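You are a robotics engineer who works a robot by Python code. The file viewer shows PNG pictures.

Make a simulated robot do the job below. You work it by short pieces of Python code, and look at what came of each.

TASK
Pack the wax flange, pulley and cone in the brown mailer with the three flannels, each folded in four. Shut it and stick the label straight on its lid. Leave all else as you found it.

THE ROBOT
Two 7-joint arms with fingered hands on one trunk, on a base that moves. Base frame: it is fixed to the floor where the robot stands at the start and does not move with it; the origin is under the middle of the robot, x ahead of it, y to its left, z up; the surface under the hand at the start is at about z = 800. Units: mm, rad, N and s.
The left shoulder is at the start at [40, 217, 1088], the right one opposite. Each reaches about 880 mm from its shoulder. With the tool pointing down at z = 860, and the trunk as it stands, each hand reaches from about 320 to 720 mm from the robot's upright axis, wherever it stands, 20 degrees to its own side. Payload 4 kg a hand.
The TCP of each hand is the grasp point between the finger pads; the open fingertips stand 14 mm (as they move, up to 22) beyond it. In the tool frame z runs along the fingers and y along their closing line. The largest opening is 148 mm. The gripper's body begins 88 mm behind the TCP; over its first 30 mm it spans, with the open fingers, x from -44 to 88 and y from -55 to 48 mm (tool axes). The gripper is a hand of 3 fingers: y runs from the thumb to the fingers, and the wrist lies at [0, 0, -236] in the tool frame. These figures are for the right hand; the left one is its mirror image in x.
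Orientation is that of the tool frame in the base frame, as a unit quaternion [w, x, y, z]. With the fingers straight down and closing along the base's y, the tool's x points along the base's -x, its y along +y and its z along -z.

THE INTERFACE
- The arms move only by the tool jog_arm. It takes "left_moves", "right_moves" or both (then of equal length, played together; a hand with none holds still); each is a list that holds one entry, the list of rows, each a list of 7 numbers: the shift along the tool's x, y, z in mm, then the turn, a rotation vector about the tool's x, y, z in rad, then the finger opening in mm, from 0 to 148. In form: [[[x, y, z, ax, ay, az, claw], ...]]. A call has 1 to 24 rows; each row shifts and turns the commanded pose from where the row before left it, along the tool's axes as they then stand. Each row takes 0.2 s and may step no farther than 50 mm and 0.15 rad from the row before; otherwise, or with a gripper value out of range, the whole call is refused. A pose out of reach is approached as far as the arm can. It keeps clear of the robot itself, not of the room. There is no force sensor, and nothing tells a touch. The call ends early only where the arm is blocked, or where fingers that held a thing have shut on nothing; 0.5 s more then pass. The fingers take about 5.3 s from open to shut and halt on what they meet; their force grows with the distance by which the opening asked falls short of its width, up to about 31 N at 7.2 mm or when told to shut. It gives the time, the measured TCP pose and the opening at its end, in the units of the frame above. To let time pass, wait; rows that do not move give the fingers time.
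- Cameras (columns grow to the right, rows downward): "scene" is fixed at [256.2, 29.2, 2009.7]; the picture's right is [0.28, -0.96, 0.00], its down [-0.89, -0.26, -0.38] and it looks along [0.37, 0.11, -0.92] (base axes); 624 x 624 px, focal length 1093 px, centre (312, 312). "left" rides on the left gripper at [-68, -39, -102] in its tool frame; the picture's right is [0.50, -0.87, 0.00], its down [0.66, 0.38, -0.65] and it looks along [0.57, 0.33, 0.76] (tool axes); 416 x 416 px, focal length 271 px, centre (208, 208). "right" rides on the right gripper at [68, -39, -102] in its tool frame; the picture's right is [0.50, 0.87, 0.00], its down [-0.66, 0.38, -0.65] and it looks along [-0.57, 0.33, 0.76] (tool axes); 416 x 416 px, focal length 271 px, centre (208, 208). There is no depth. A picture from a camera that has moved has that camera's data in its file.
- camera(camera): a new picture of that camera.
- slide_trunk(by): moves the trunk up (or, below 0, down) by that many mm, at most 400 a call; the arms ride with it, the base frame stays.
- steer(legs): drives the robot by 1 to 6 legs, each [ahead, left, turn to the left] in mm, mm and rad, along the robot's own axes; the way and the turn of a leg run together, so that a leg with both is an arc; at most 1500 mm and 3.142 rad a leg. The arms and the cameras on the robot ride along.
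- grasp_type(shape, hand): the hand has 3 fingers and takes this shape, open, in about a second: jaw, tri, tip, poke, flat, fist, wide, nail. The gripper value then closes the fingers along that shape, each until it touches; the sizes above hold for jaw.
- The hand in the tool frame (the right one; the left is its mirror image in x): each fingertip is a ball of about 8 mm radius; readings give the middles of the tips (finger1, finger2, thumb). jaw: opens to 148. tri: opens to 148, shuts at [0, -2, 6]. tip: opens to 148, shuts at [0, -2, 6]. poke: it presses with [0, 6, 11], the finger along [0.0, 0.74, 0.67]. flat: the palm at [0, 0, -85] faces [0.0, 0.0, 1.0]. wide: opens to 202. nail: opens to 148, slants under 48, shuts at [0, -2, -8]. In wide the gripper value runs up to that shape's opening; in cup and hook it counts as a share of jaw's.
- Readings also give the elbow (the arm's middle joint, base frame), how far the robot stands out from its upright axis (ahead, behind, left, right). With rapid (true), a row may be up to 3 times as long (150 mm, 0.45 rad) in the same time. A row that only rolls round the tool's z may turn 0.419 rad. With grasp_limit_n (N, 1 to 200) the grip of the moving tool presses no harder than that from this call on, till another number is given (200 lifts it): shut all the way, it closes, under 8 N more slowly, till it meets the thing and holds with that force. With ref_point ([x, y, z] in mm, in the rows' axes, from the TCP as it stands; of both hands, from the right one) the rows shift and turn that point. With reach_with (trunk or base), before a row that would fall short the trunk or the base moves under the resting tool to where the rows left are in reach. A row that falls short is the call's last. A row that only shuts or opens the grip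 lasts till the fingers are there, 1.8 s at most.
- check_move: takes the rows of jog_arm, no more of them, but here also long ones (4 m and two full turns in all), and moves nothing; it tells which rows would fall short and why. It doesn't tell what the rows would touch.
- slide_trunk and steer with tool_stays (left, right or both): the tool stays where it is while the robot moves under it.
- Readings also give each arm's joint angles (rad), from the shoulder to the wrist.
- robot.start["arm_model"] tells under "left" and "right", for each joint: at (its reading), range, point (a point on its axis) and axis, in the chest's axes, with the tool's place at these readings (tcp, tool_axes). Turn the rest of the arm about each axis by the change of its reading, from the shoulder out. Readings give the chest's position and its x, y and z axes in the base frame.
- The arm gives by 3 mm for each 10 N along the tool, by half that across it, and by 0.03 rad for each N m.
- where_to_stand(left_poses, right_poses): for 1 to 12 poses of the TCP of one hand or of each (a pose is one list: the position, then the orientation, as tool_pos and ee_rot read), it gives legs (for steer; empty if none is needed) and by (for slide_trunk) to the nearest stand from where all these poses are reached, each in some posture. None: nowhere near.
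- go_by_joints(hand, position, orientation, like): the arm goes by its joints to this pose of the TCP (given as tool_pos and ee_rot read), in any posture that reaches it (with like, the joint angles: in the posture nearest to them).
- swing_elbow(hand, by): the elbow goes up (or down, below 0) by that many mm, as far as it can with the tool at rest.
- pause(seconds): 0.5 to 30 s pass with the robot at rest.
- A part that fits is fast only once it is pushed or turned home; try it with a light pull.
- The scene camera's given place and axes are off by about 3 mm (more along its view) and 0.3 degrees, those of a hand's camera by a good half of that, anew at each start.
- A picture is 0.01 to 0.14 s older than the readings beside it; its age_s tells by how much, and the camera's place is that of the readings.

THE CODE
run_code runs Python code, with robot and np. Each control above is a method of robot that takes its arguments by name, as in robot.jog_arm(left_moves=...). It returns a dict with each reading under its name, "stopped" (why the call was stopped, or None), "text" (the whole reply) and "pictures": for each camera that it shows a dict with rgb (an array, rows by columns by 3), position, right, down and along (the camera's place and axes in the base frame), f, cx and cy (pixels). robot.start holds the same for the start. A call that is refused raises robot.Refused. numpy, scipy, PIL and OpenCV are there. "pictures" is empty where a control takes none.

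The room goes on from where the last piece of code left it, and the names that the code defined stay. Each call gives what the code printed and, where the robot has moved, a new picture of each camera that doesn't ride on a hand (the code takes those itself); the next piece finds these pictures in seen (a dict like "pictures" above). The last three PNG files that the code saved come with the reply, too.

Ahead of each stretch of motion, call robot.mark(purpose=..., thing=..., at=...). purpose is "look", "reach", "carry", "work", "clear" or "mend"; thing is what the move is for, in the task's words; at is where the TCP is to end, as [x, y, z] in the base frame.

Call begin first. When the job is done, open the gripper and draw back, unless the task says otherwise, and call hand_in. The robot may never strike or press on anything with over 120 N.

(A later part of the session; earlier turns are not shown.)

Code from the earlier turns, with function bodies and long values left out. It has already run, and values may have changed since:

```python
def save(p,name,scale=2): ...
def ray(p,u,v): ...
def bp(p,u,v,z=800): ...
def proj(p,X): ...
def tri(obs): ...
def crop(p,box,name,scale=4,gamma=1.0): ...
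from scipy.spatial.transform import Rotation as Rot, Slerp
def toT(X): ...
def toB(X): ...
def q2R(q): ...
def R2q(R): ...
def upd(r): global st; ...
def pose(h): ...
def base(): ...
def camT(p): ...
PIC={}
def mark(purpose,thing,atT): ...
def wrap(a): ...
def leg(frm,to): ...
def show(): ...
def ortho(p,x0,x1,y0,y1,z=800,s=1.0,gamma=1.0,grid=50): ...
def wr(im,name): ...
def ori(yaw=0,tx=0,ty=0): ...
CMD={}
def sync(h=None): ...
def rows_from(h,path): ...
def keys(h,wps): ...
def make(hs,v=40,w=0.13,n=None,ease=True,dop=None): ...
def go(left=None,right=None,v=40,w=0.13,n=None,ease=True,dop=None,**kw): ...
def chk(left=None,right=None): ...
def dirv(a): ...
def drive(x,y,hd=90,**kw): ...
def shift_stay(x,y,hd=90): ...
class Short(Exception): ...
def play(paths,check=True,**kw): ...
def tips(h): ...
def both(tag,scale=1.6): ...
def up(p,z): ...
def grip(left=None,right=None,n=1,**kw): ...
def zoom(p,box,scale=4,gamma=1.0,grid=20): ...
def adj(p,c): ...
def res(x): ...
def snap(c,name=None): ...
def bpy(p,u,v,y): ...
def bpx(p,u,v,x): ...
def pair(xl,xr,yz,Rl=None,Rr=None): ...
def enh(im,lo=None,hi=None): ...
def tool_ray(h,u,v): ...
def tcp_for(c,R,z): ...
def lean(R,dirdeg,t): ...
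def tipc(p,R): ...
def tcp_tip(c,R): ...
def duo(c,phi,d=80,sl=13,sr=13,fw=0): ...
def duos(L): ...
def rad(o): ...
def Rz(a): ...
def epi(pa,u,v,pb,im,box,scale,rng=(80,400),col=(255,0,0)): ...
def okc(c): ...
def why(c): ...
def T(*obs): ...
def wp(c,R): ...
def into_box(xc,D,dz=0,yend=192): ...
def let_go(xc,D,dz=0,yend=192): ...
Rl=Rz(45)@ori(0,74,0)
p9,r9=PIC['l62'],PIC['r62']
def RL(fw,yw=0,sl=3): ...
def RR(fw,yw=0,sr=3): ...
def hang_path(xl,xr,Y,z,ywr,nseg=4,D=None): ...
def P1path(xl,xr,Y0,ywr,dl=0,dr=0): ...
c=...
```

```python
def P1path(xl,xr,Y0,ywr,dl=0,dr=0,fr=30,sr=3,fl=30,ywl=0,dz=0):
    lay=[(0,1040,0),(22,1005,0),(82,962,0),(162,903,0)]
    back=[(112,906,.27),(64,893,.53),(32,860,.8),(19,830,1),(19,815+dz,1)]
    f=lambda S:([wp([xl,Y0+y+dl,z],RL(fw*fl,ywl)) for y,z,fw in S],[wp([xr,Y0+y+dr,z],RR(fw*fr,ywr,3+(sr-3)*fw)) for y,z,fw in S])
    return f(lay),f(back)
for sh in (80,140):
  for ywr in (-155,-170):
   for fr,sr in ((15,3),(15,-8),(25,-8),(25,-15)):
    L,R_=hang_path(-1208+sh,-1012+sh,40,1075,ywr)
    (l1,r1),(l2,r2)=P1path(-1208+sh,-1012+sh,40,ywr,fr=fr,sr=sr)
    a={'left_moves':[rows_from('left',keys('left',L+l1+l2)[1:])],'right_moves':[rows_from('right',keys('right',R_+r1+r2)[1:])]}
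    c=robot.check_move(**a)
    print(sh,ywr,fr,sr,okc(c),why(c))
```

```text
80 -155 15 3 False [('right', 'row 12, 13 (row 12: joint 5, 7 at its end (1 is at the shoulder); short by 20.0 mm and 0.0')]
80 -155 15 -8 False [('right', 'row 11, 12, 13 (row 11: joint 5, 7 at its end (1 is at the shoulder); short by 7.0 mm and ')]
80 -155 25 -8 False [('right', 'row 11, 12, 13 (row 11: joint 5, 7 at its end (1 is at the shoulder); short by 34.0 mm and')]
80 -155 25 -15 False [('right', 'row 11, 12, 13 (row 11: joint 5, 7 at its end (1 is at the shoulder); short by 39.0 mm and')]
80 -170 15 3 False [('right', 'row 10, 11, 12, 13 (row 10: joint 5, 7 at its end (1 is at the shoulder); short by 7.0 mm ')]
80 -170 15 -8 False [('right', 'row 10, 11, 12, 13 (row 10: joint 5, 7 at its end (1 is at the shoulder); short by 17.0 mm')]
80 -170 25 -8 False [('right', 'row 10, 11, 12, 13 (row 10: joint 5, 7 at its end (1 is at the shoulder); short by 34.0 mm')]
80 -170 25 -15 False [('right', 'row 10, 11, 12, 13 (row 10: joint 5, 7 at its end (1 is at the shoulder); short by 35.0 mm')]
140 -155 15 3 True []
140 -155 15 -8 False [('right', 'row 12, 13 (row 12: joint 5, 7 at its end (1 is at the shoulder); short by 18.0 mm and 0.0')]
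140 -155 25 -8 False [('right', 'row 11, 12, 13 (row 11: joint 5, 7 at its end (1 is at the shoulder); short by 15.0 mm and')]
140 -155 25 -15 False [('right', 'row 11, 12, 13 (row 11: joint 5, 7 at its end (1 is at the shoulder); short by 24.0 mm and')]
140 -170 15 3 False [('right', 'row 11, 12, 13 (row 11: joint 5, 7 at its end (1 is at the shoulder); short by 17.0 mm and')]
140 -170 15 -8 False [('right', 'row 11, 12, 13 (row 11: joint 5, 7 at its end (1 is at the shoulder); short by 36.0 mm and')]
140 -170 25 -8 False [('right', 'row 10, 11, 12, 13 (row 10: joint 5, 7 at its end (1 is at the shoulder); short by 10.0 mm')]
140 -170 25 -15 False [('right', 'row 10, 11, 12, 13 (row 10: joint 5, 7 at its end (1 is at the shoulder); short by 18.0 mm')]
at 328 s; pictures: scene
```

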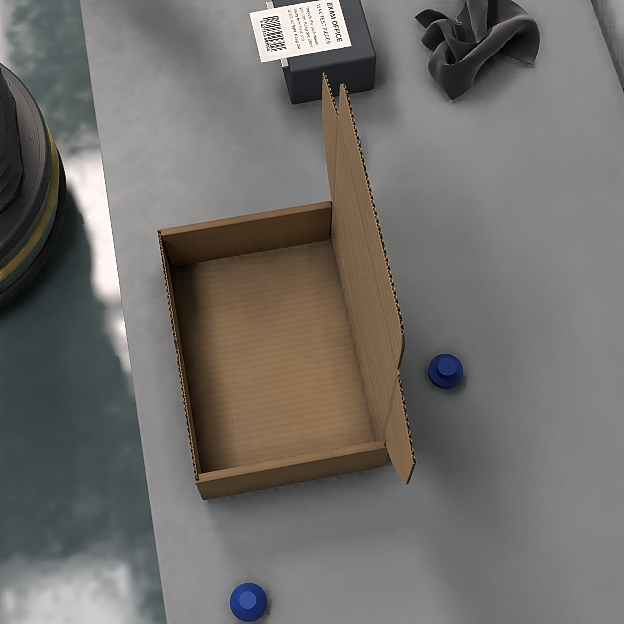

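```python
def virt(wps,bx,by,hd,dz=0):
    b=base(); Rd=Rz(np.degrees(b[2])-hd); out=[]
    for w_ in wps:
        p=Rd@(np.array(w_[0],float)-np.array([bx,by,dz]))+np.array([b[0],b[1],0])
        out.append((p,Rd@w_[1])+tuple(w_[2:]))
    return out
print(base())
def test(L,R_):
    a={}
    if L: a['left_moves']=[rows_from('left',keys('left',L)[1:])]
    if R_: a['right_moves']=[rows_from('right',keys('right',R_)[1:])]
    c=robot.check_move(**a); return okc(c),[(k[:5],v[:70]) for k,v in c.items() if 'fall short' in k]
res=[]
for bx,by,hd,dz in [(-1180,-470,90,0),(-1180,-430,90,-100),(-1180,-470,90,-100),(-1180,-430,75,0),(-1230,-430,75,0),(-1230,-450,75,-100),(-1180,-430,90,100),(-1260,-400,70,-60)]:
  for ywr,fr in ((-160,20),(-172,25)):
    (l1,r1),(l2,r2)=P1path(-1208,-1012,40,ywr,fr=fr,sr=5)
    L=[wp([-1208,40,1075],RL(0))]+l1+l2; R_=[wp([-1012,40,1075],RR(0,ywr))]+r1+r2
    print(bx,by,hd,dz,ywr,fr,test(virt(L,bx,by,hd,dz),virt(R_,bx,by,hd,dz)))
```

```text
(np.float64(-1081.2985401895126), np.float64(-430.2097709072038), np.float64(1.5901178519121277))
-1180 -470 90 0 -160 20 (False, [('left ', 'row 5 (row 5: the arm is stretched; short by 12.0 mm and 0.0 rad; anot'), ('right', 'row 9, 10 (row 9: joint 5, 7 at its end (1 is at the shoulder); short ')])
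-1180 -470 90 0 -172 25 (False, [('left ', 'row 5 (row 5: the arm is stretched; short by 12.0 mm and 0.0 rad; anot'), ('right', 'row 7, 8, 9, 10 (row 7: joint 5, 7 at its end (1 is at the shoulder); ')])
-1180 -430 90 -100 -160 20 (False, [('right', 'row 9, 10 (row 9: joint 5, 7 at its end (1 is at the shoulder); short ')])
-1180 -430 90 -100 -172 25 (False, [('right', 'row 8, 9, 10 (row 8: joint 5, 7 at its end (1 is at the shoulder); sho')])
-1180 -470 90 -100 -160 20 (False, [('left ', 'row 5 (row 5: the arm is stretched; short by 42.0 mm and 0.0 rad; anot'), ('right', 'row 5 (row 5: the arm is stretched; short by 7.0 mm and 0.0 rad; anoth')])
-1180 -470 90 -100 -172 25 (False, [('left ', 'row 5 (row 5: the arm is stretched; short by 42.0 mm and 0.0 rad; anot'), ('right', 'row 5, 8, 9, 10 (row 5: the arm is stretched; short by 7.0 mm and 0.0 ')])
-1180 -430 75 0 -160 20 (False, [('right', 'row 5, 9, 10 (row 5: the arm is stretched; short by 7.0 mm and 0.0 rad')])
-1180 -430 75 0 -172 25 (False, [('right', 'row 5, 8, 9, 10 (row 5: the arm is stretched; short by 7.0 mm and 0.0 ')])
-1230 -430 75 0 -160 20 (False, [('right', 'row 5 (row 5: the arm is stretched; short by 6.0 mm and 0.0 rad; the l')])
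-1230 -430 75 0 -172 25 (False, [('right', 'row 5, 8, 9, 10 (row 5: the arm is stretched; short by 6.0 mm and 0.0 ')])
-1230 -450 75 -100 -160 20 (False, [('right', 'row 5, 6 (row 5: the arm is stretched; short by 64.0 mm and 0.0 rad; a')])
-1230 -450 75 -100 -172 25 (False, [('right', 'row 5, 9, 10 (row 5: the arm is stretched; short by 64.0 mm and 0.0 ra')])
-1180 -430 90 100 -160 20 (False, [('right', 'row 8, 9, 10 (row 8: joint 5, 7 at its end (1 is at the shoulder); sho')])
-1180 -430 90 100 -172 25 (False, [('right', 'row 7, 8, 9, 10 (row 7: joint 5, 7 at its end (1 is at the shoulder); ')])
-1260 -400 70 -60 -160 20 (False, [('left ', 'row 1 (row 1: joint 5 at its end (1 is at the shoulder); short by 12.0'), ('right', 'row 5 (row 5: the arm is stretched; short by 5.0 mm and 0.0 rad; anoth')])
-1260 -400 70 -60 -172 25 (False, [('left ', 'row 1 (row 1: joint 5 at its end (1 is at the shoulder); short by 12.0'), ('right', 'row 5, 9, 10 (row 5: the arm is stretched; short by 5.0 mm and 0.0 rad')])
at 328 s; pictures: scene
```

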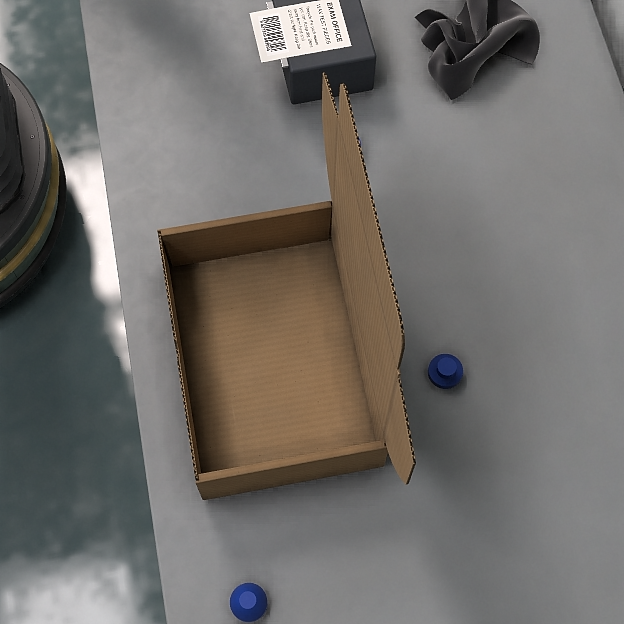

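```python
def P1path(xl,xr,Y0,ywr,dl=0,dr=0,fr=30,sr=3,fl=30,ywl=0,dz=0,ywr2=None):
    ywr2=ywr if ywr2 is None else ywr2
    lay=[(0,1040,0),(22,1005,0),(82,962,0.1),(162,903,0.2)]
    back=[(112,906,.3),(64,893,.53),(32,860,.8),(19,830,1),(19,815+dz,1)]
    f=lambda S:([wp([xl,Y0+y+dl,z],RL(fw*fl,ywl)) for y,z,fw in S],[wp([xr,Y0+y+dr,z],RR(fw*fr,ywr+(ywr2-ywr)*fw,3+(sr-3)*fw)) for y,z,fw in S])
    return f(lay),f(back)
for bx,by,hd in [(-1235,-420,82),(-1250,-420,84),(-1260,-425,80)]:
  for ywr,ywr2,fr in ((-168,-160,22),(-168,-155,25)):
    (l1,r1),(l2,r2)=P1path(-1208,-1012,40,ywr,fr=fr,sr=5,ywr2=ywr2)
    L=[wp([-1208,40,1075],RL(0))]+l1+l2; R_=[wp([-1012,40,1075],RR(0,ywr))]+r1+r2
    print(bx,by,hd,ywr2,fr,test(virt(L,bx,by,hd),virt(R_,bx,by,hd)))
```

```text
-1235 -420 82 -160 22 (False, [('right', 'row 9, 10 (row 9: joint 5, 7 at its end (1 is at the shoulder); short ')])
-1235 -420 82 -155 25 (False, [('right', 'row 10 (row 10: joint 5, 7 at its end (1 is at the shoulder); short by')])
-1250 -420 84 -160 22 (False, [('right', 'row 10 (row 10: joint 5, 7 at its end (1 is at the shoulder); short by')])
-1250 -420 84 -155 25 (True, [])
-1260 -425 80 -160 22 (True, [])
-1260 -425 80 -155 25 (True, [])
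at 328 s; pictures: scene
```

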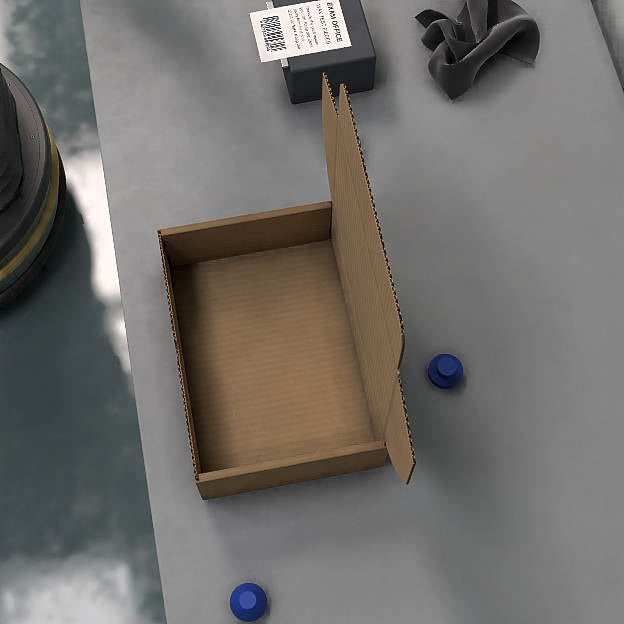

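```python
mark('carry','cream flannel',[-1110,40,1075])
drive(-1260,-425,80); show()
L,R_=hang_path(-1208,-1011,40,1075,-168)
go(left=L,right=R_,v=30)
show(); both('63')
```

```text
t 329.6 base [-1257.  -421.] 80.0 chest z 1086.0
left [-1067.4    67.9   968.1] y [ 0.55 -0.83 -0.  ] z [ 0.8   0.53 -0.27] open 0.0 jaw q [1.95, 0.244, -2.217, 2.192, 0.208, -1.134, 0.908] elb [-1470.     2.  1203.]
right [-1053.4    64.3  1170.1] y [-0.55  0.82  0.17] z [-0.07  0.16 -0.98] open 8.0 jaw q [2.534, 0.325, -2.217, 1.333, -1.22, 1.738, 2.567] elb [-909. -225. 1367.]
left at [-1206.5    37.2  1081.7] err [ 1.8 -0.8  0.7] rot err [-0.002, -0.001, -0.002] open 0.0
right at [-1010.     41.4  1080.7] err [ 1.1 -0.5 -0.3] rot err [0.001, -0.0, -0.001] open 8.2
t 334.2 base [-1257.  -421.] 80.0 chest z 1085.8
left [-1206.5    37.2  1081.7] y [-0. -1.  0.] z [ 0.05 -0.   -1.  ] open 0.0 jaw q [2.129, 0.297, -1.642, 1.543, 2.763, -1.991, -1.054] elb [-1489.   -32.  1275.]
right [-1010.     41.4  1080.7] y [-0.21  0.98  0.01] z [-0.05  0.   -1.  ] open 8.2 jaw q [2.459, 0.407, -2.32, 1.503, -1.204, 1.658, 2.96] elb [-875. -214. 1341.]
at 335 s; pictures: scene, hands.png
```

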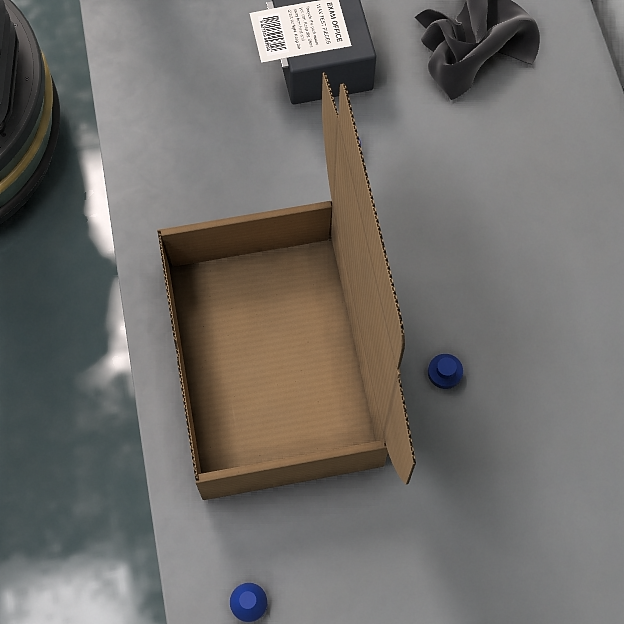

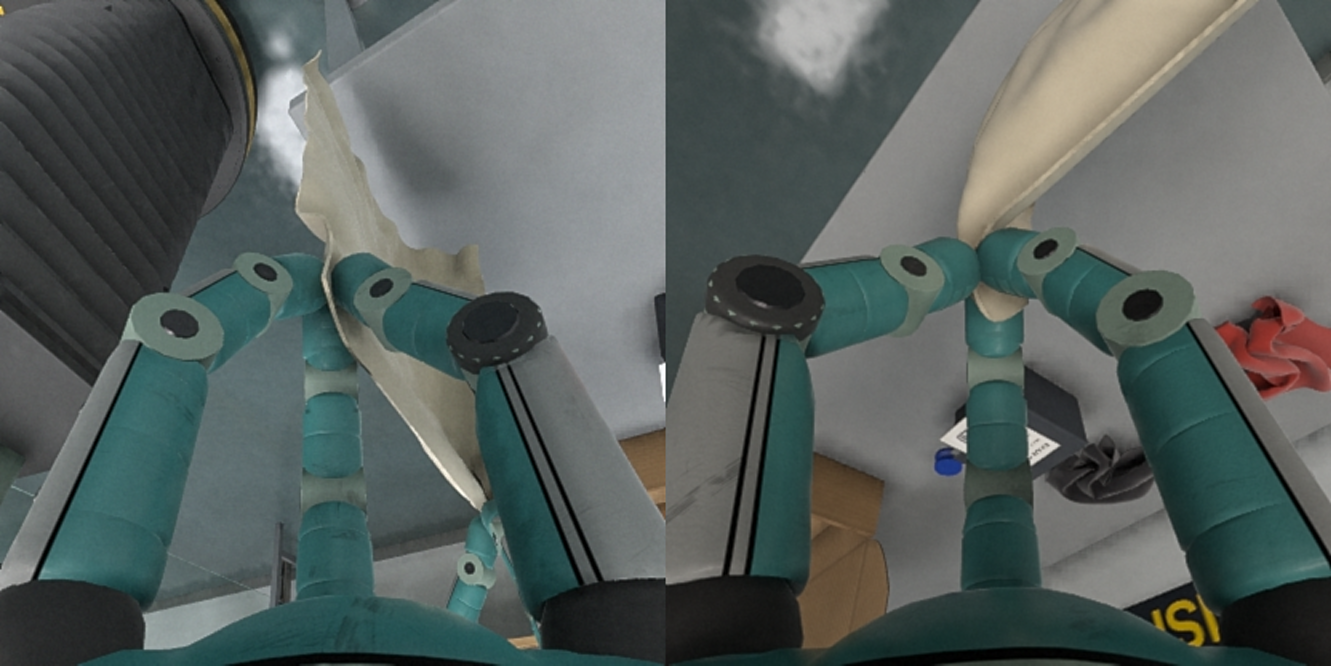

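```python
def on_sphere(p,u,v,c,r):
    o,d=ray(p,u,v); d=d/np.linalg.norm(d); b_=(c-o)@d; h=r*r-np.sum((o+d*b_-c)**2)
    return o+d*(b_+np.sqrt(max(h,0)))
pl,pr=PIC['l63'],PIC['r63']
cl,cr=tipc(*pose('left')),tipc(*pose('right'))
print(cl,cr)
print(on_sphere(pl,199,33,cl,228),on_sphere(pl,297,154,cr,224))
for uv in [(213,70),(226,100),(236,130),(252,152),(270,160),(285,158)]: print(uv,np.round(bp(pl,*uv,852)))
print(proj(pr,on_sphere(pl,297,154,cr,224)))
wr(zoom(pl,[160,20,330,340],3,0.9),'a.png'); wr(zoom(pr,[160,0,400,220],3,0.9),'b.png')
```

```text
[-1206.15    39.2   1075.7 ] [-1009.94    39.49  1074.68]
[-1227.35    42.51   848.71] [-1036.54    85.78   857.14]
(213, 70) [-1189.    38.   852.]
(226, 100) [-1152.    35.   852.]
(236, 130) [-1110.    28.   852.]
(252, 152) [-1069.    32.   852.]
(270, 160) [-1043.    49.   852.]
(285, 158) [-1035.    69.   852.]
[246.04  84.34]
at 335 s; pictures: a.png, b.png
```

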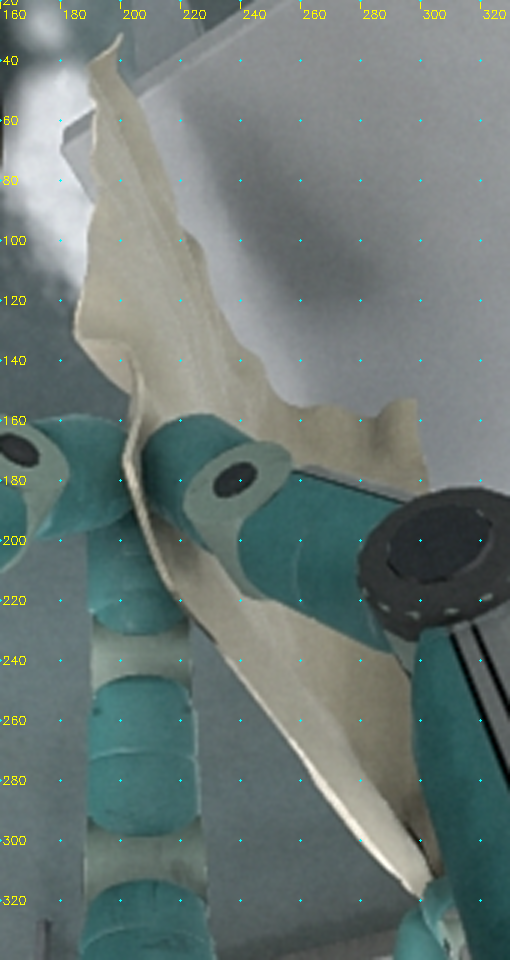

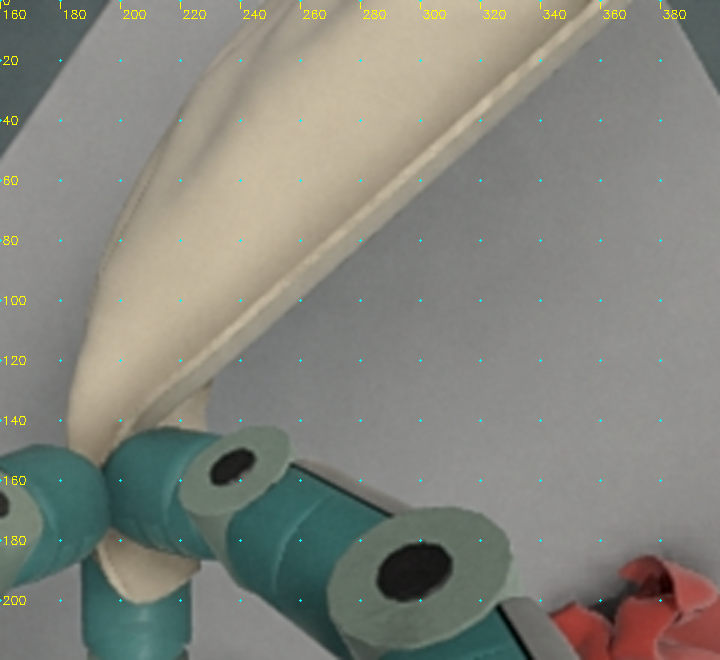

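```python
mark('work','cream flannel',[-1110,95,1003])
S=[(40,15,1036),(30,40,1015),(0,85,1003)]
go(left=[wp([-1208+dx,y,z],RL(0)) for dx,y,z in S],right=[wp([-1010+dx,y+3,z-2],RR(0,-166,s_)) for (dx,y,z),s_ in zip(S,(-3,-6,-6))],v=20)
show(); both('64')
```

```text
left at [-1206.6    81.9  1008.9] err [ 1.7 -1.1 -0.1] rot err [-0.002, 0.001, -0.004] open 0.0
right at [-1010.7    89.9  1006.9] err [ 0.4 -0.1 -0. ] rot err [-0.001, 0.004, -0.003] open 8.0
t 337.5 base [-1257.  -421.] 79.9 chest z 1085.7
left [-1206.6    81.9  1008.9] y [-0. -1.  0.] z [ 0.05 -0.   -1.  ] open 0.0 jaw q [1.957, 0.302, -1.646, 1.506, 2.567, -1.93, -1.14] elb [-1486.    -5.  1219.]
right [-1010.7    89.9  1006.9] y [-0.24  0.97 -0.03] z [ 0.1  -0.   -0.99] open 8.0 jaw q [2.293, 0.278, -2.349, 1.419, -1.323, 1.576, 3.011] elb [-911. -159. 1307.]
at 338 s; pictures: scene, hands.png
```

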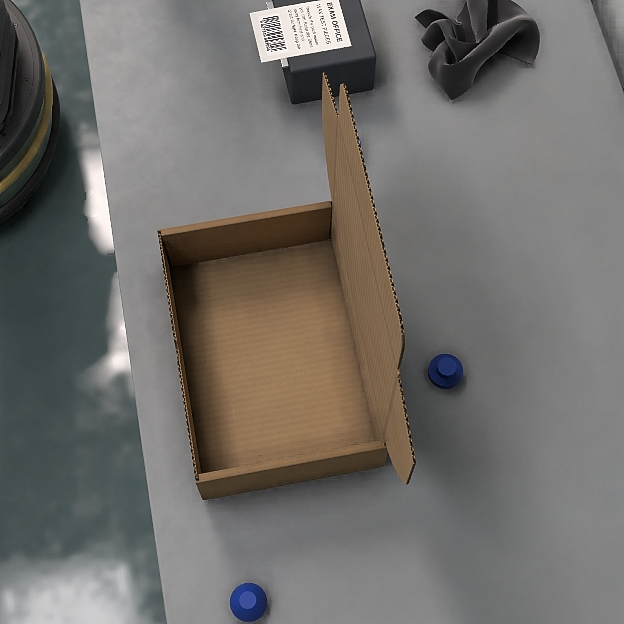

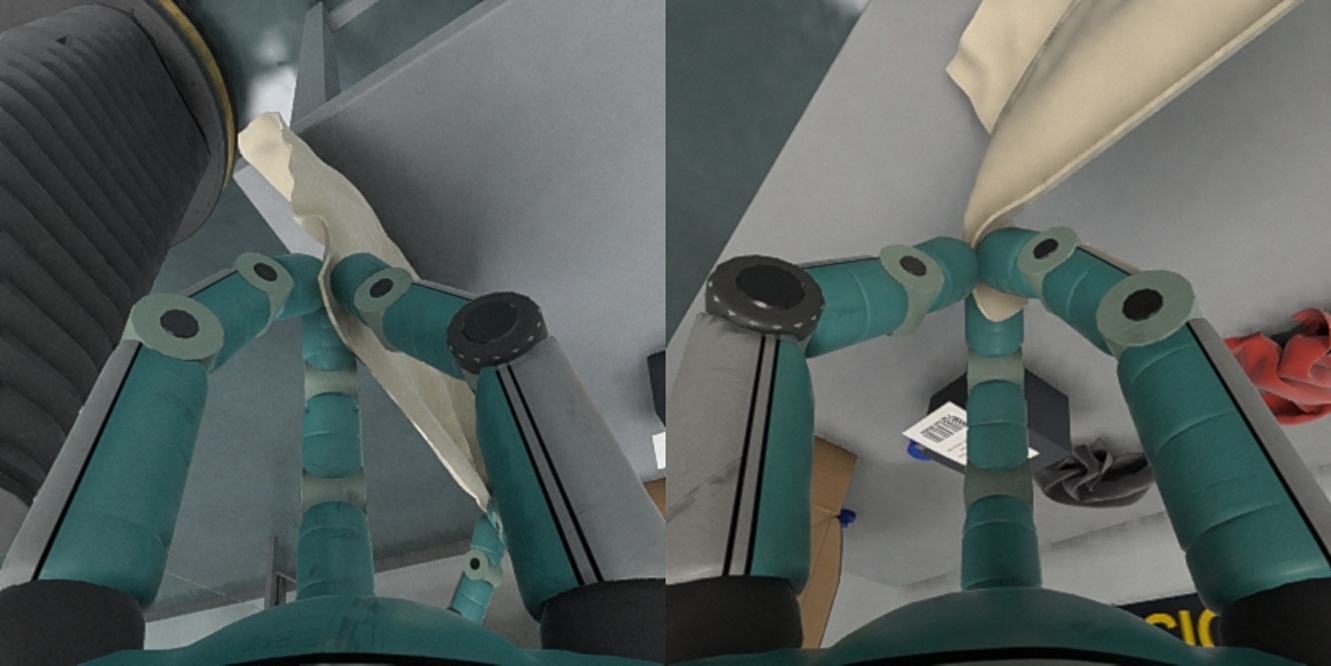

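```python
pl,pr=PIC['l64'],PIC['r64']
print(bp(pr,175,43,803),bp(pr,203,84,805),bp(pr,195,0,802))
for uv in [(150,85),(172,70),(181,80),(150,97)]: print(uv,np.round(bp(pl,*uv,800)))
print('table corner',bp(pl,147,108,800))
wr(zoom(pl,[130,50,280,200],5,0.9),'a.png')
```

```text
[-985.45   48.25  803.  ] [-977.15   93.79  805.  ] [-1024.17    39.92   802.  ]
(150, 85) [-1217.    18.   800.]
(172, 70) [-1217.    47.   800.]
(181, 80) [-1204.    50.   800.]
(150, 97) [-1206.     9.   800.]
table corner [-1198.22    -1.41   800.  ]
at 338 s; pictures: a.png
```

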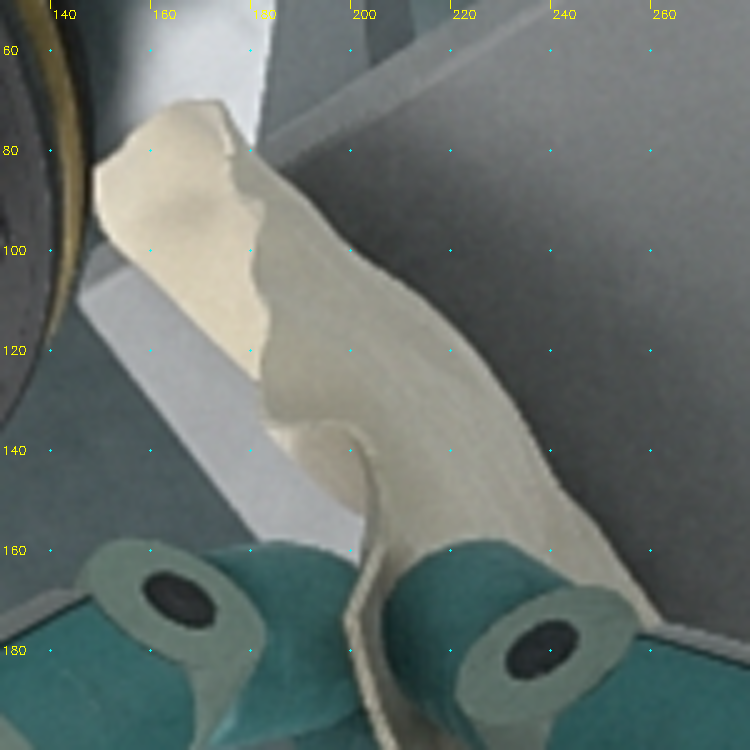

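```python
mark('work','cream flannel',[-1110,204,903])
S=[(128,962,0.1),(204,903,0.2)]
go(left=[wp([-1209,y+3,z],RL(30*f)) for y,z,f in S],right=[wp([-1011,y,z-2],RR(24*f,-164,0)) for y,z,f in S],v=20)
show(); both('65')
pl,pr=PIC['l65'],PIC['r65']
wr(np.hstack([ortho(pl,-1280,-940,-20,260,802,2),ortho(pr,-1280,-940,-20,260,802,2)]),'a.png')
```

```text
left at [-1208.    203.2   909. ] err [ 1.3 -1.1  0.3] rot err [-0.003, 0.003, -0.003] open 0.0
right at [-1011.7   205.1   906.9] err [-0.1 -0.4 -0.2] rot err [-0.006, -0.001, -0.004] open 8.0
t 340.8 base [-1257.  -421.] 80.0 chest z 1086.1
left [-1208.    203.2   909. ] y [-0.   -0.99 -0.1 ] z [ 0.05  0.1  -0.99] open 0.0 jaw q [1.688, 0.223, -1.588, 1.134, 2.189, -1.857, -1.468] elb [-1453.    19.  1129.]
right [-1011.7   205.1   906.9] y [-0.27  0.96  0.07] z [ 0.    0.08 -1.  ] open 8.0 jaw q [1.911, 0.173, -2.246, 0.906, -1.384, 1.504, 2.798] elb [-938.  -85. 1191.]
at 341 s; pictures: scene, hands.png, a.png
```

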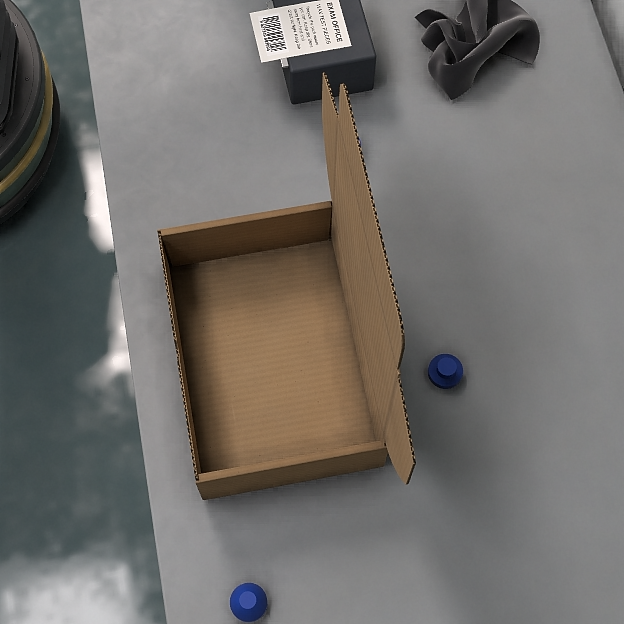

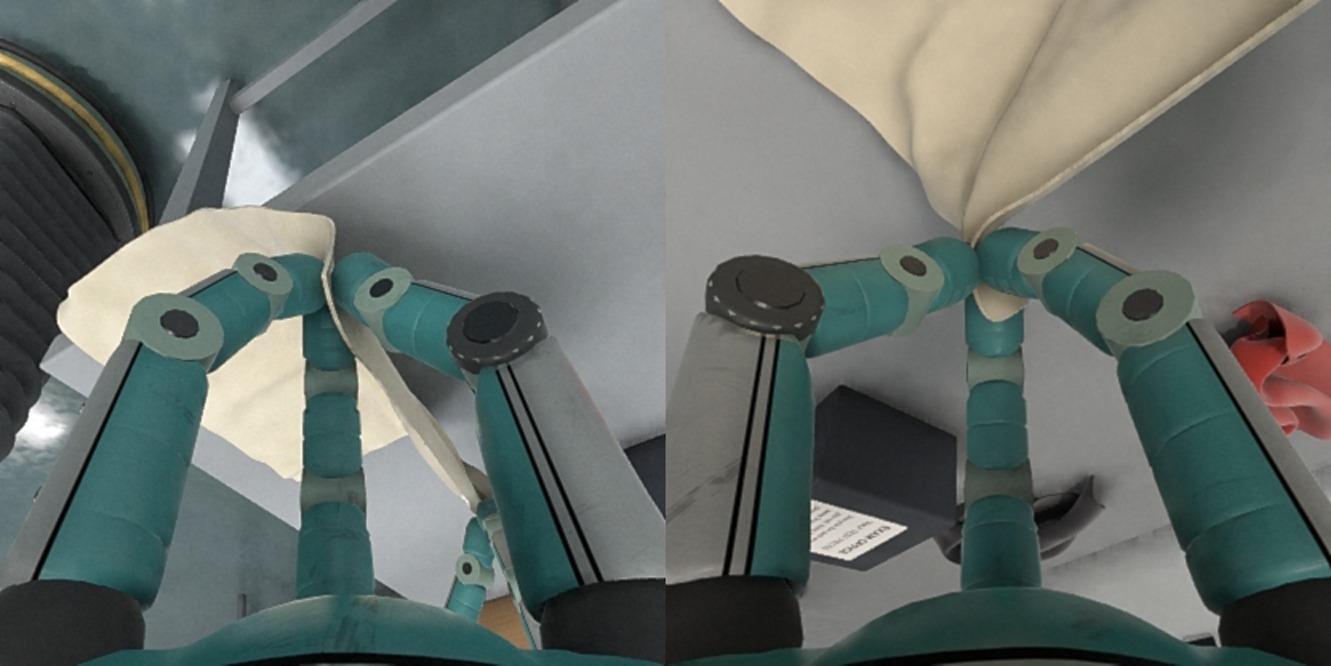

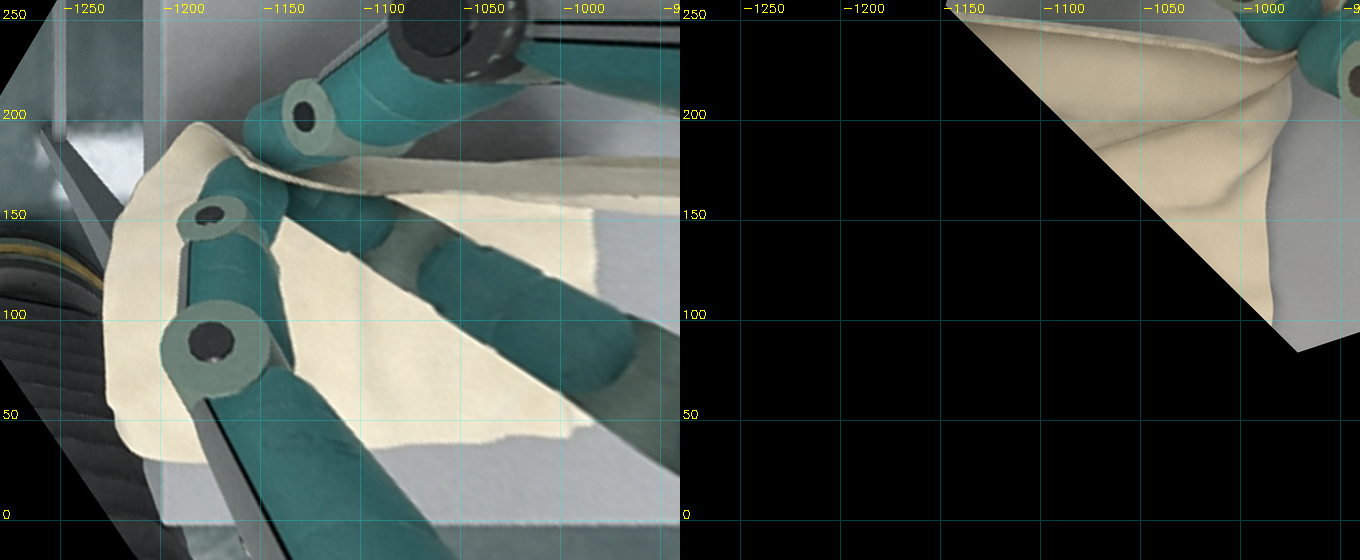

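```python
mark('work','cream flannel',[-1110,55,828])
S=[(112,906,.3),(64,893,.53),(32,860,.8),(19,828,1)]
go(left=[wp([-1212,27+y,z],RL(28*f,3)) for y,z,f in S],right=[wp([-1014,45+y,z],RR(22*f,-164+8*f,5*f)) for y,z,f in S],v=18)
show(); both('66')
pl,pr=PIC['l66'],PIC['r66']
wr(np.hstack([ortho(pl,-1280,-940,-20,260,804,2),ortho(pr,-1280,-940,-20,260,804,2)]),'a.png')
```

```text
left at [-1210.     41.1   832.9] err [ 2.2 -0.3  0.5] rot err [-0.002, -0.001, -0.001] open 0.0
right at [-1012.8    62.1   834.2] err [ 1.5 -1.3 -0.1] rot err [0.001, 0.002, -0.003] open 8.0
t 345.4 base [-1257.  -421.] 80.0 chest z 1086.0
left [-1210.     41.1   832.9] y [ 0.05 -0.88 -0.46] z [ 0.05  0.47 -0.88] open 0.0 jaw q [1.707, 0.279, -1.881, 2.154, 1.613, -1.766, -0.424] elb [-1475.    19.  1126.]
right [-1012.8    62.1   834.2] y [-0.4   0.83  0.38] z [-0.09  0.37 -0.92] open 8.0 jaw q [1.103, 0.688, -1.035, 2.039, -2.754, 2.007, 3.019] elb [-782. -190.  966.]
at 346 s; pictures: scene, hands.png, a.png
```

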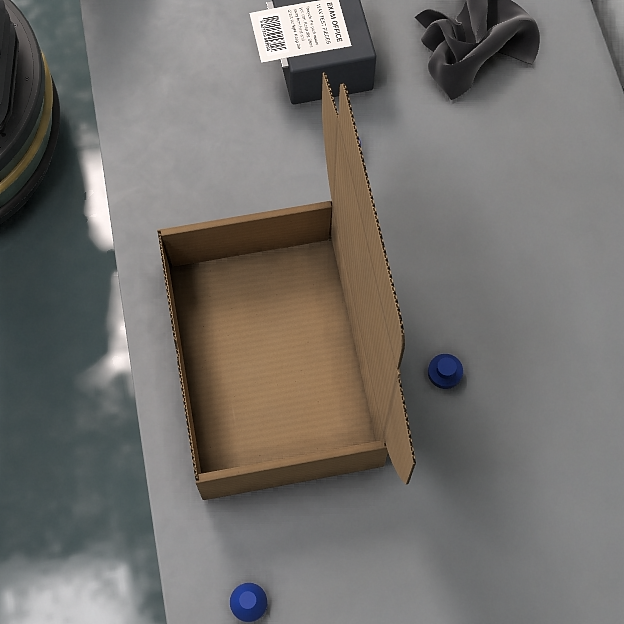

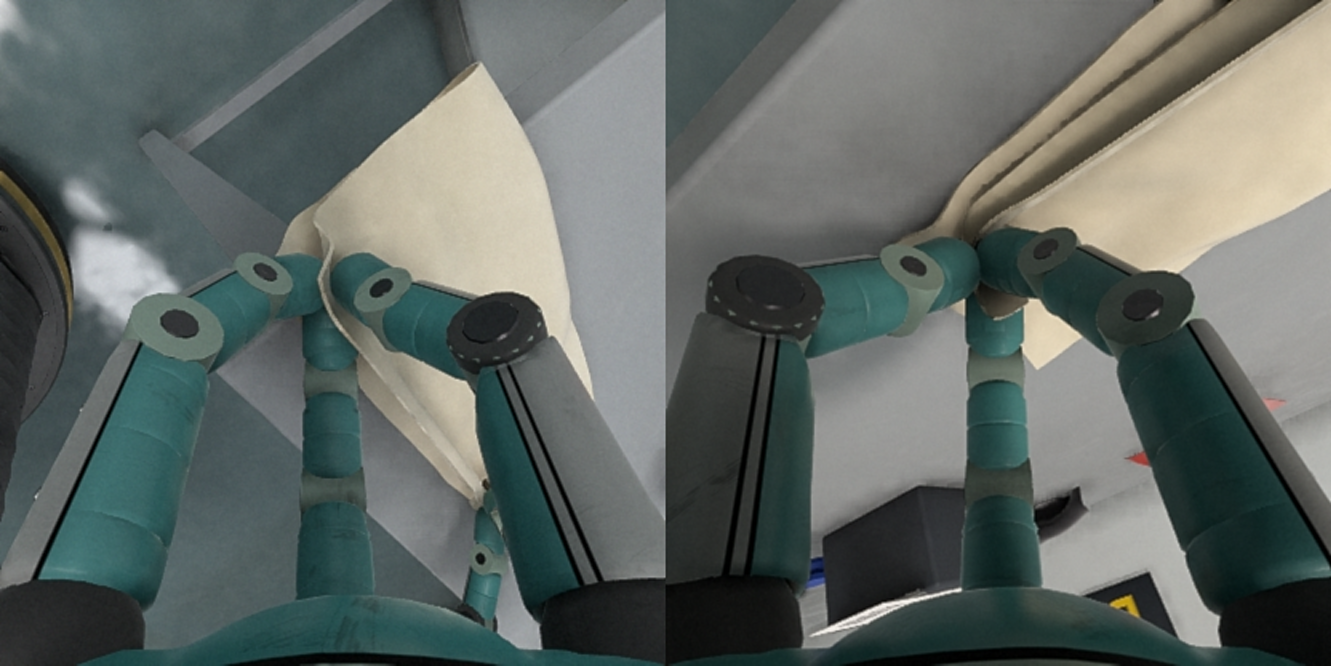

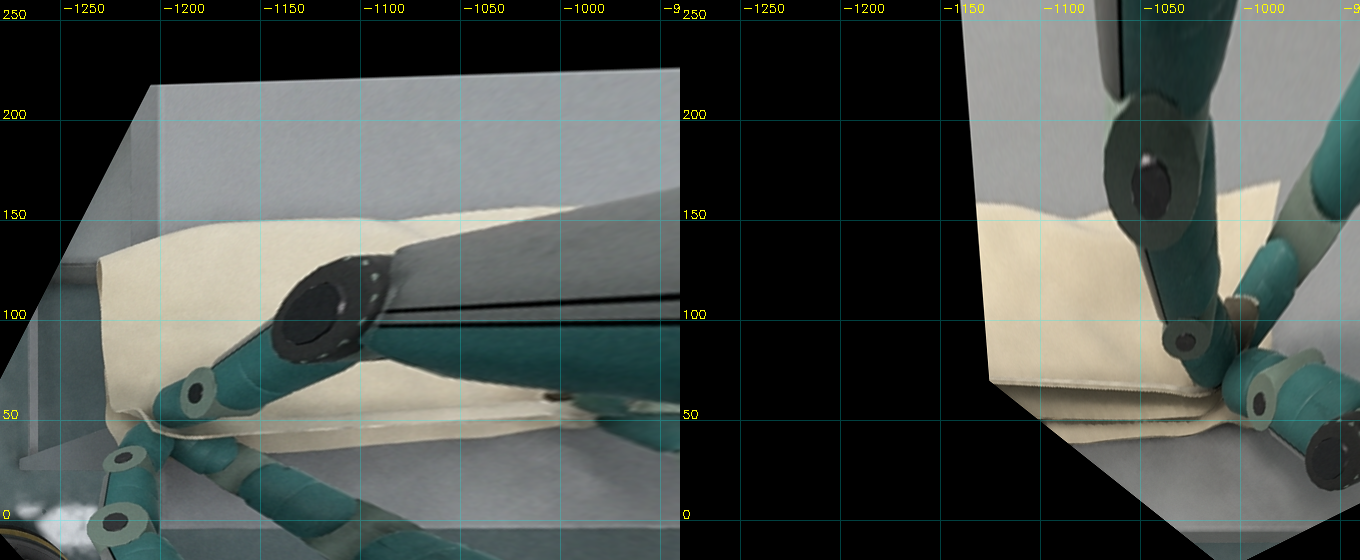

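```python
mark('work','cream flannel',[-1110,50,816])
go(left=[wp([-1213,41,815],RL(30,3))],right=[wp([-1014,57,817],RR(22,-154,6))],v=12)
mark('clear','cream flannel',[-1110,30,900])
grip(26,30)
both('67'); print(tips('left'),tips('right'))
```

```text
left at [-1211.     35.6   819.5] err [ 2.2 -0.7  0.3] rot err [-0.001, -0.0, -0.002] open 0.0
right at [-1013.3    55.6   824.8] err [ 0.9 -0.8  1.5] rot err [0.004, 0.004, -0.005] open 8.0
left at [-1211.6    35.9   819. ] err [ 1.6 -0.3 -0.2] rot err [-0.003, 0.002, -0.002] open 28.0
right at [-1013.     55.6   823.2] err [ 1.3 -0.7 -0.1] rot err [-0.004, 0.002, -0.002] open 29.6
[[-1230.07    29.64   808.98]
 [-1192.06    28.99   810.29]
 [-1211.87    57.22   824.28]] [[-1036.84    57.66   820.01]
 [-1000.92    76.7    823.73]
 [-1004.56    39.69   809.69]]
at 348 s; pictures: scene, hands.png
```

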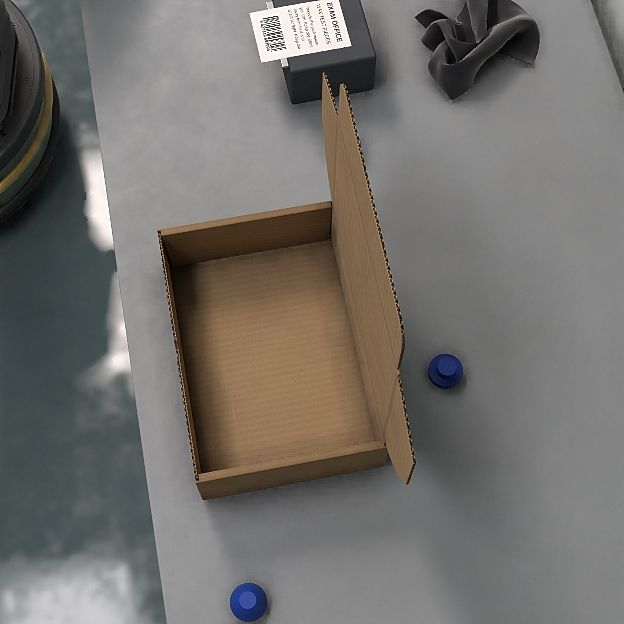

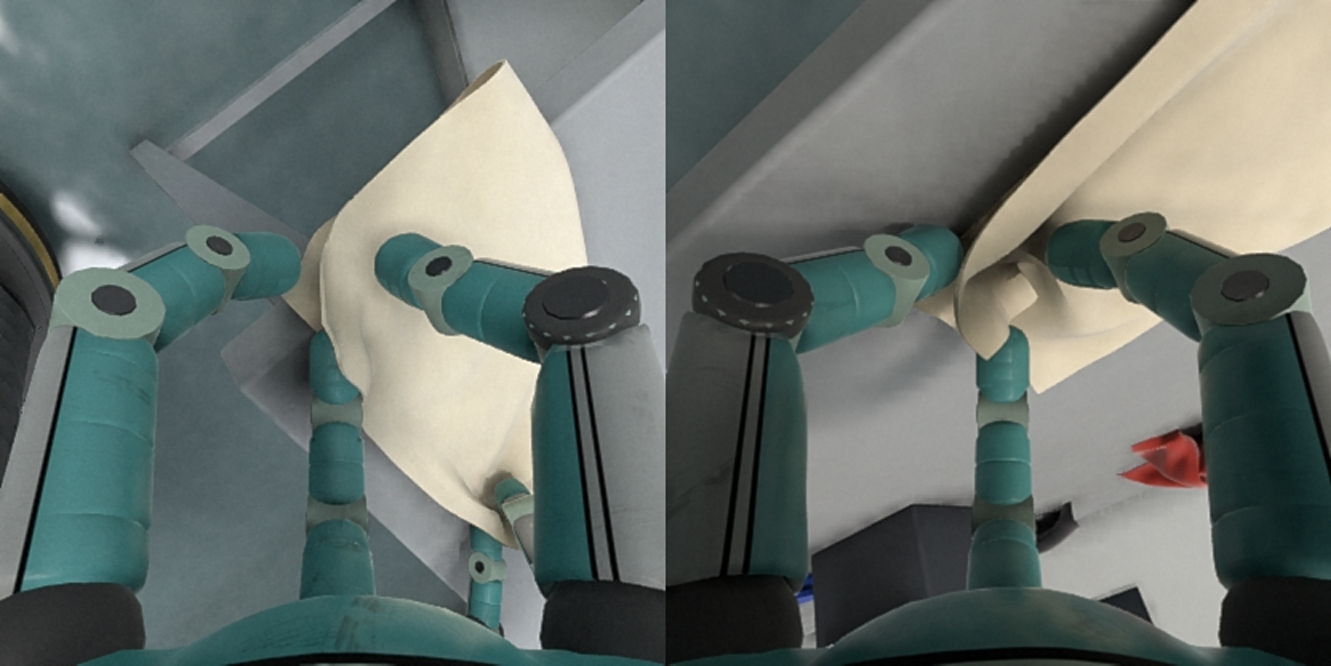

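```python
mark('clear','cream flannel',[-1110,40,900])
go(left=[wp([-1215,33,820],RL(16,3))+(54,),wp([-1222,20,848],RL(8,0,8))+(62,),wp([-1250,50,900],lean(ori(-15),0,25))+(56,)],
   right=[wp([-1010,52,821],RR(10,-152,6))+(56,),wp([-1003,42,852],RR(5,-148,6))+(64,),wp([-990,70,920],RR(0,-115,10))+(64,)],v=16)
show(); both('68')
pl,pr=PIC['l68'],PIC['r68']
wr(np.hstack([ortho(pl,-1280,-940,-20,260,804,2),ortho(pr,-1280,-940,-20,260,804,2)]),'a.png')
```

```text
left at [-1252.5    47.6   905.1] err [ 0.5 -0.5 -0.1] rot err [0.004, 0.001, -0.005] open 54.0
right at [-990.6   70.8  926.3] err [ 0.2 -0.1  0.1] rot err [0.0, 0.003, -0.001] open 63.2
t 350.9 base [-1257.  -421.] 80.0 chest z 1086.0
left [-1252.5    47.6   905.1] y [-0.24 -0.96 -0.11] z [ 0.42  0.   -0.91] open 54.0 jaw q [1.578, 0.709, -1.463, 2.0, 2.084, -1.464, -1.52] elb [-1625.   -15.  1092.]
right [-990.6   70.8  926.3] y [-0.89  0.42  0.16] z [-0.18  0.   -0.98] open 63.2 jaw q [1.513, 0.639, -1.229, 1.573, -2.255, 2.182, 2.016] elb [-793. -150. 1079.]
at 351 s; pictures: scene, hands.png, a.png
```

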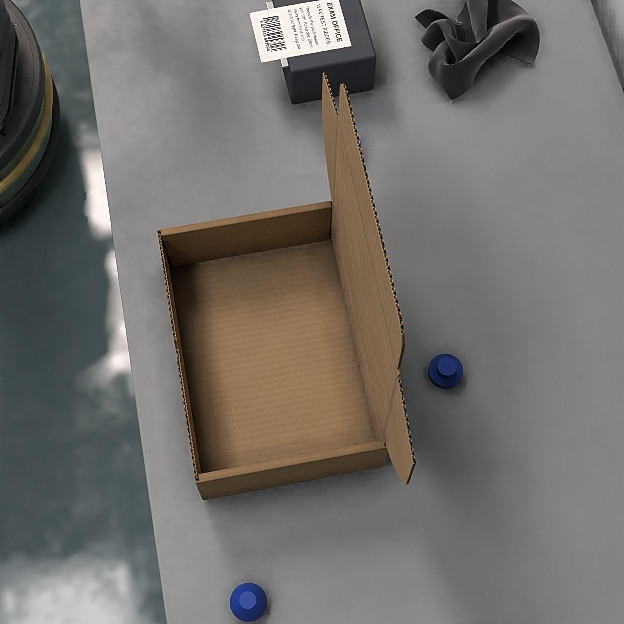

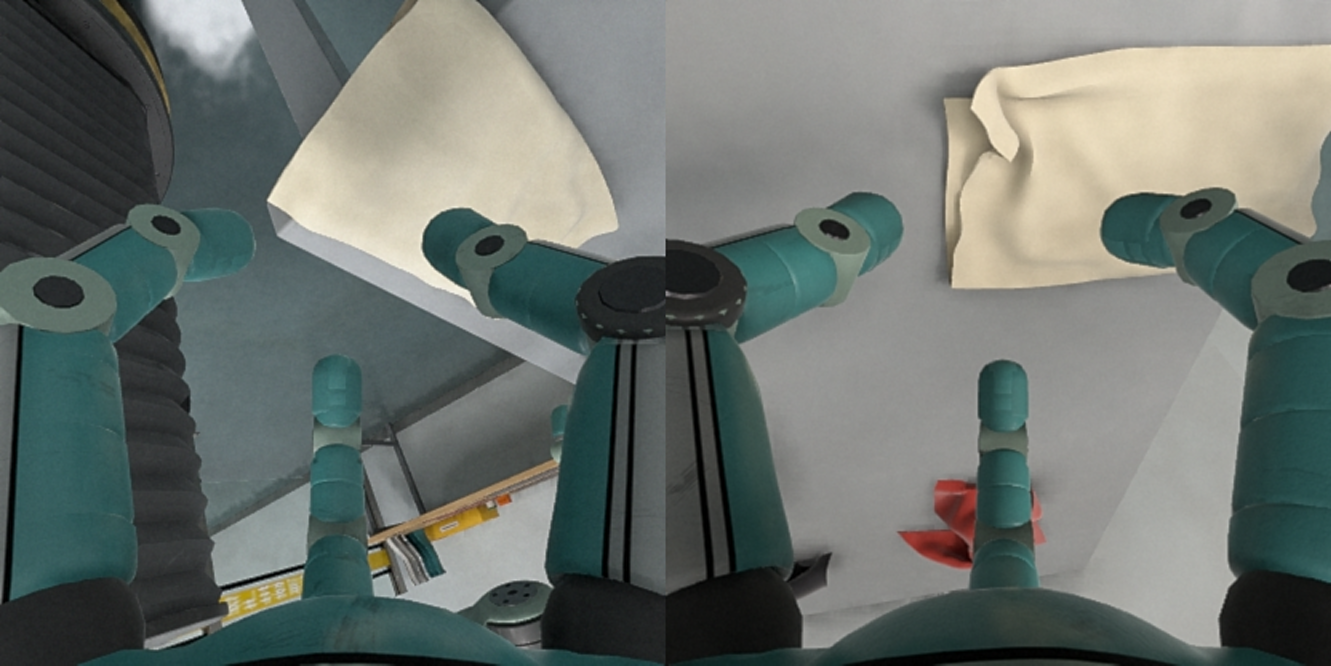

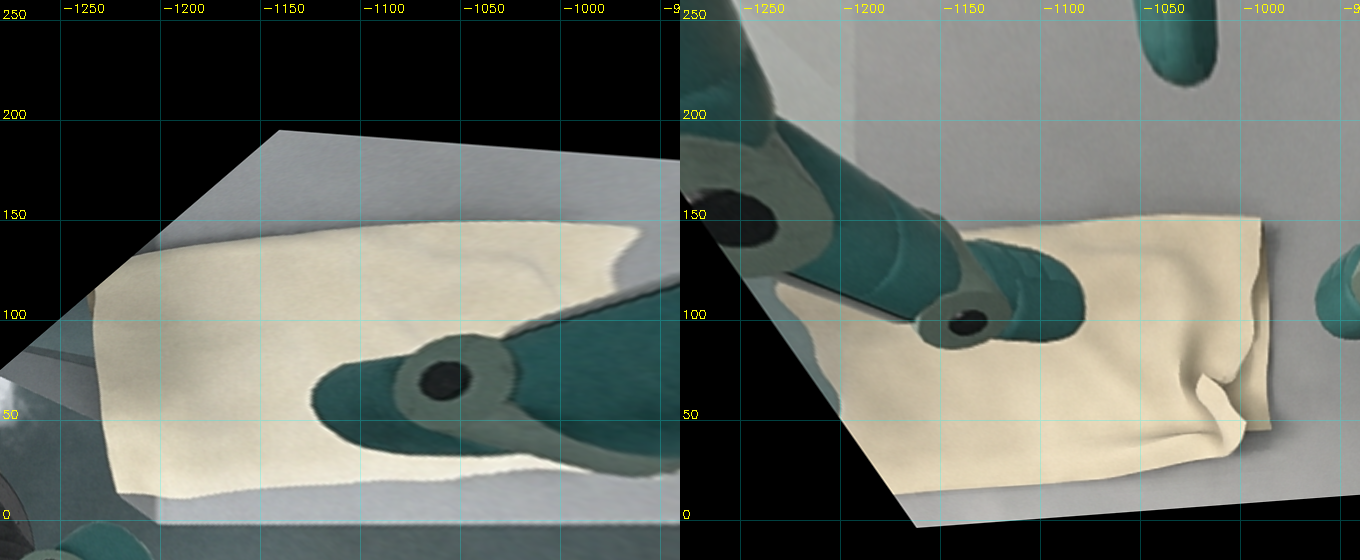

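```python
wr(zoom(pr,[160,25,260,190],6,1.3,10),'a.png')
print(pr['position'])
pr7=PIC['r67']
T((pr,216,101),(pr7,204,224))
for yw in (-30,-90,-150,90):
    R1=lean(ori(yw),0,72); Rm=lean(ori(yw*0.7),0,55)
    print(yw,test([wp([-1270,70,850],Rm),wp([-1255,75,808],R1),wp([-1212,75,803],R1),wp([-1190,75,900],lean(ori(yw),0,45)),wp([-1130,75,1060],lean(ori(yw),0,10))],None))
```

```text
[-965.99   -5.01 1024.39]
[-1008.    59.   839.] err 8.1 from left 254
-30 (True, [])
-90 (False, [('left ', "row 2, 3, 4 (row 2: the arm would meet the robot's body; short by 13.0")])
-150 (False, [('left ', 'row 2, 3, 4, 5 (row 2: joint 6, 7 at its end (1 is at the shoulder); s')])
90 (True, [])
at 351 s; pictures: scene, a.png
```

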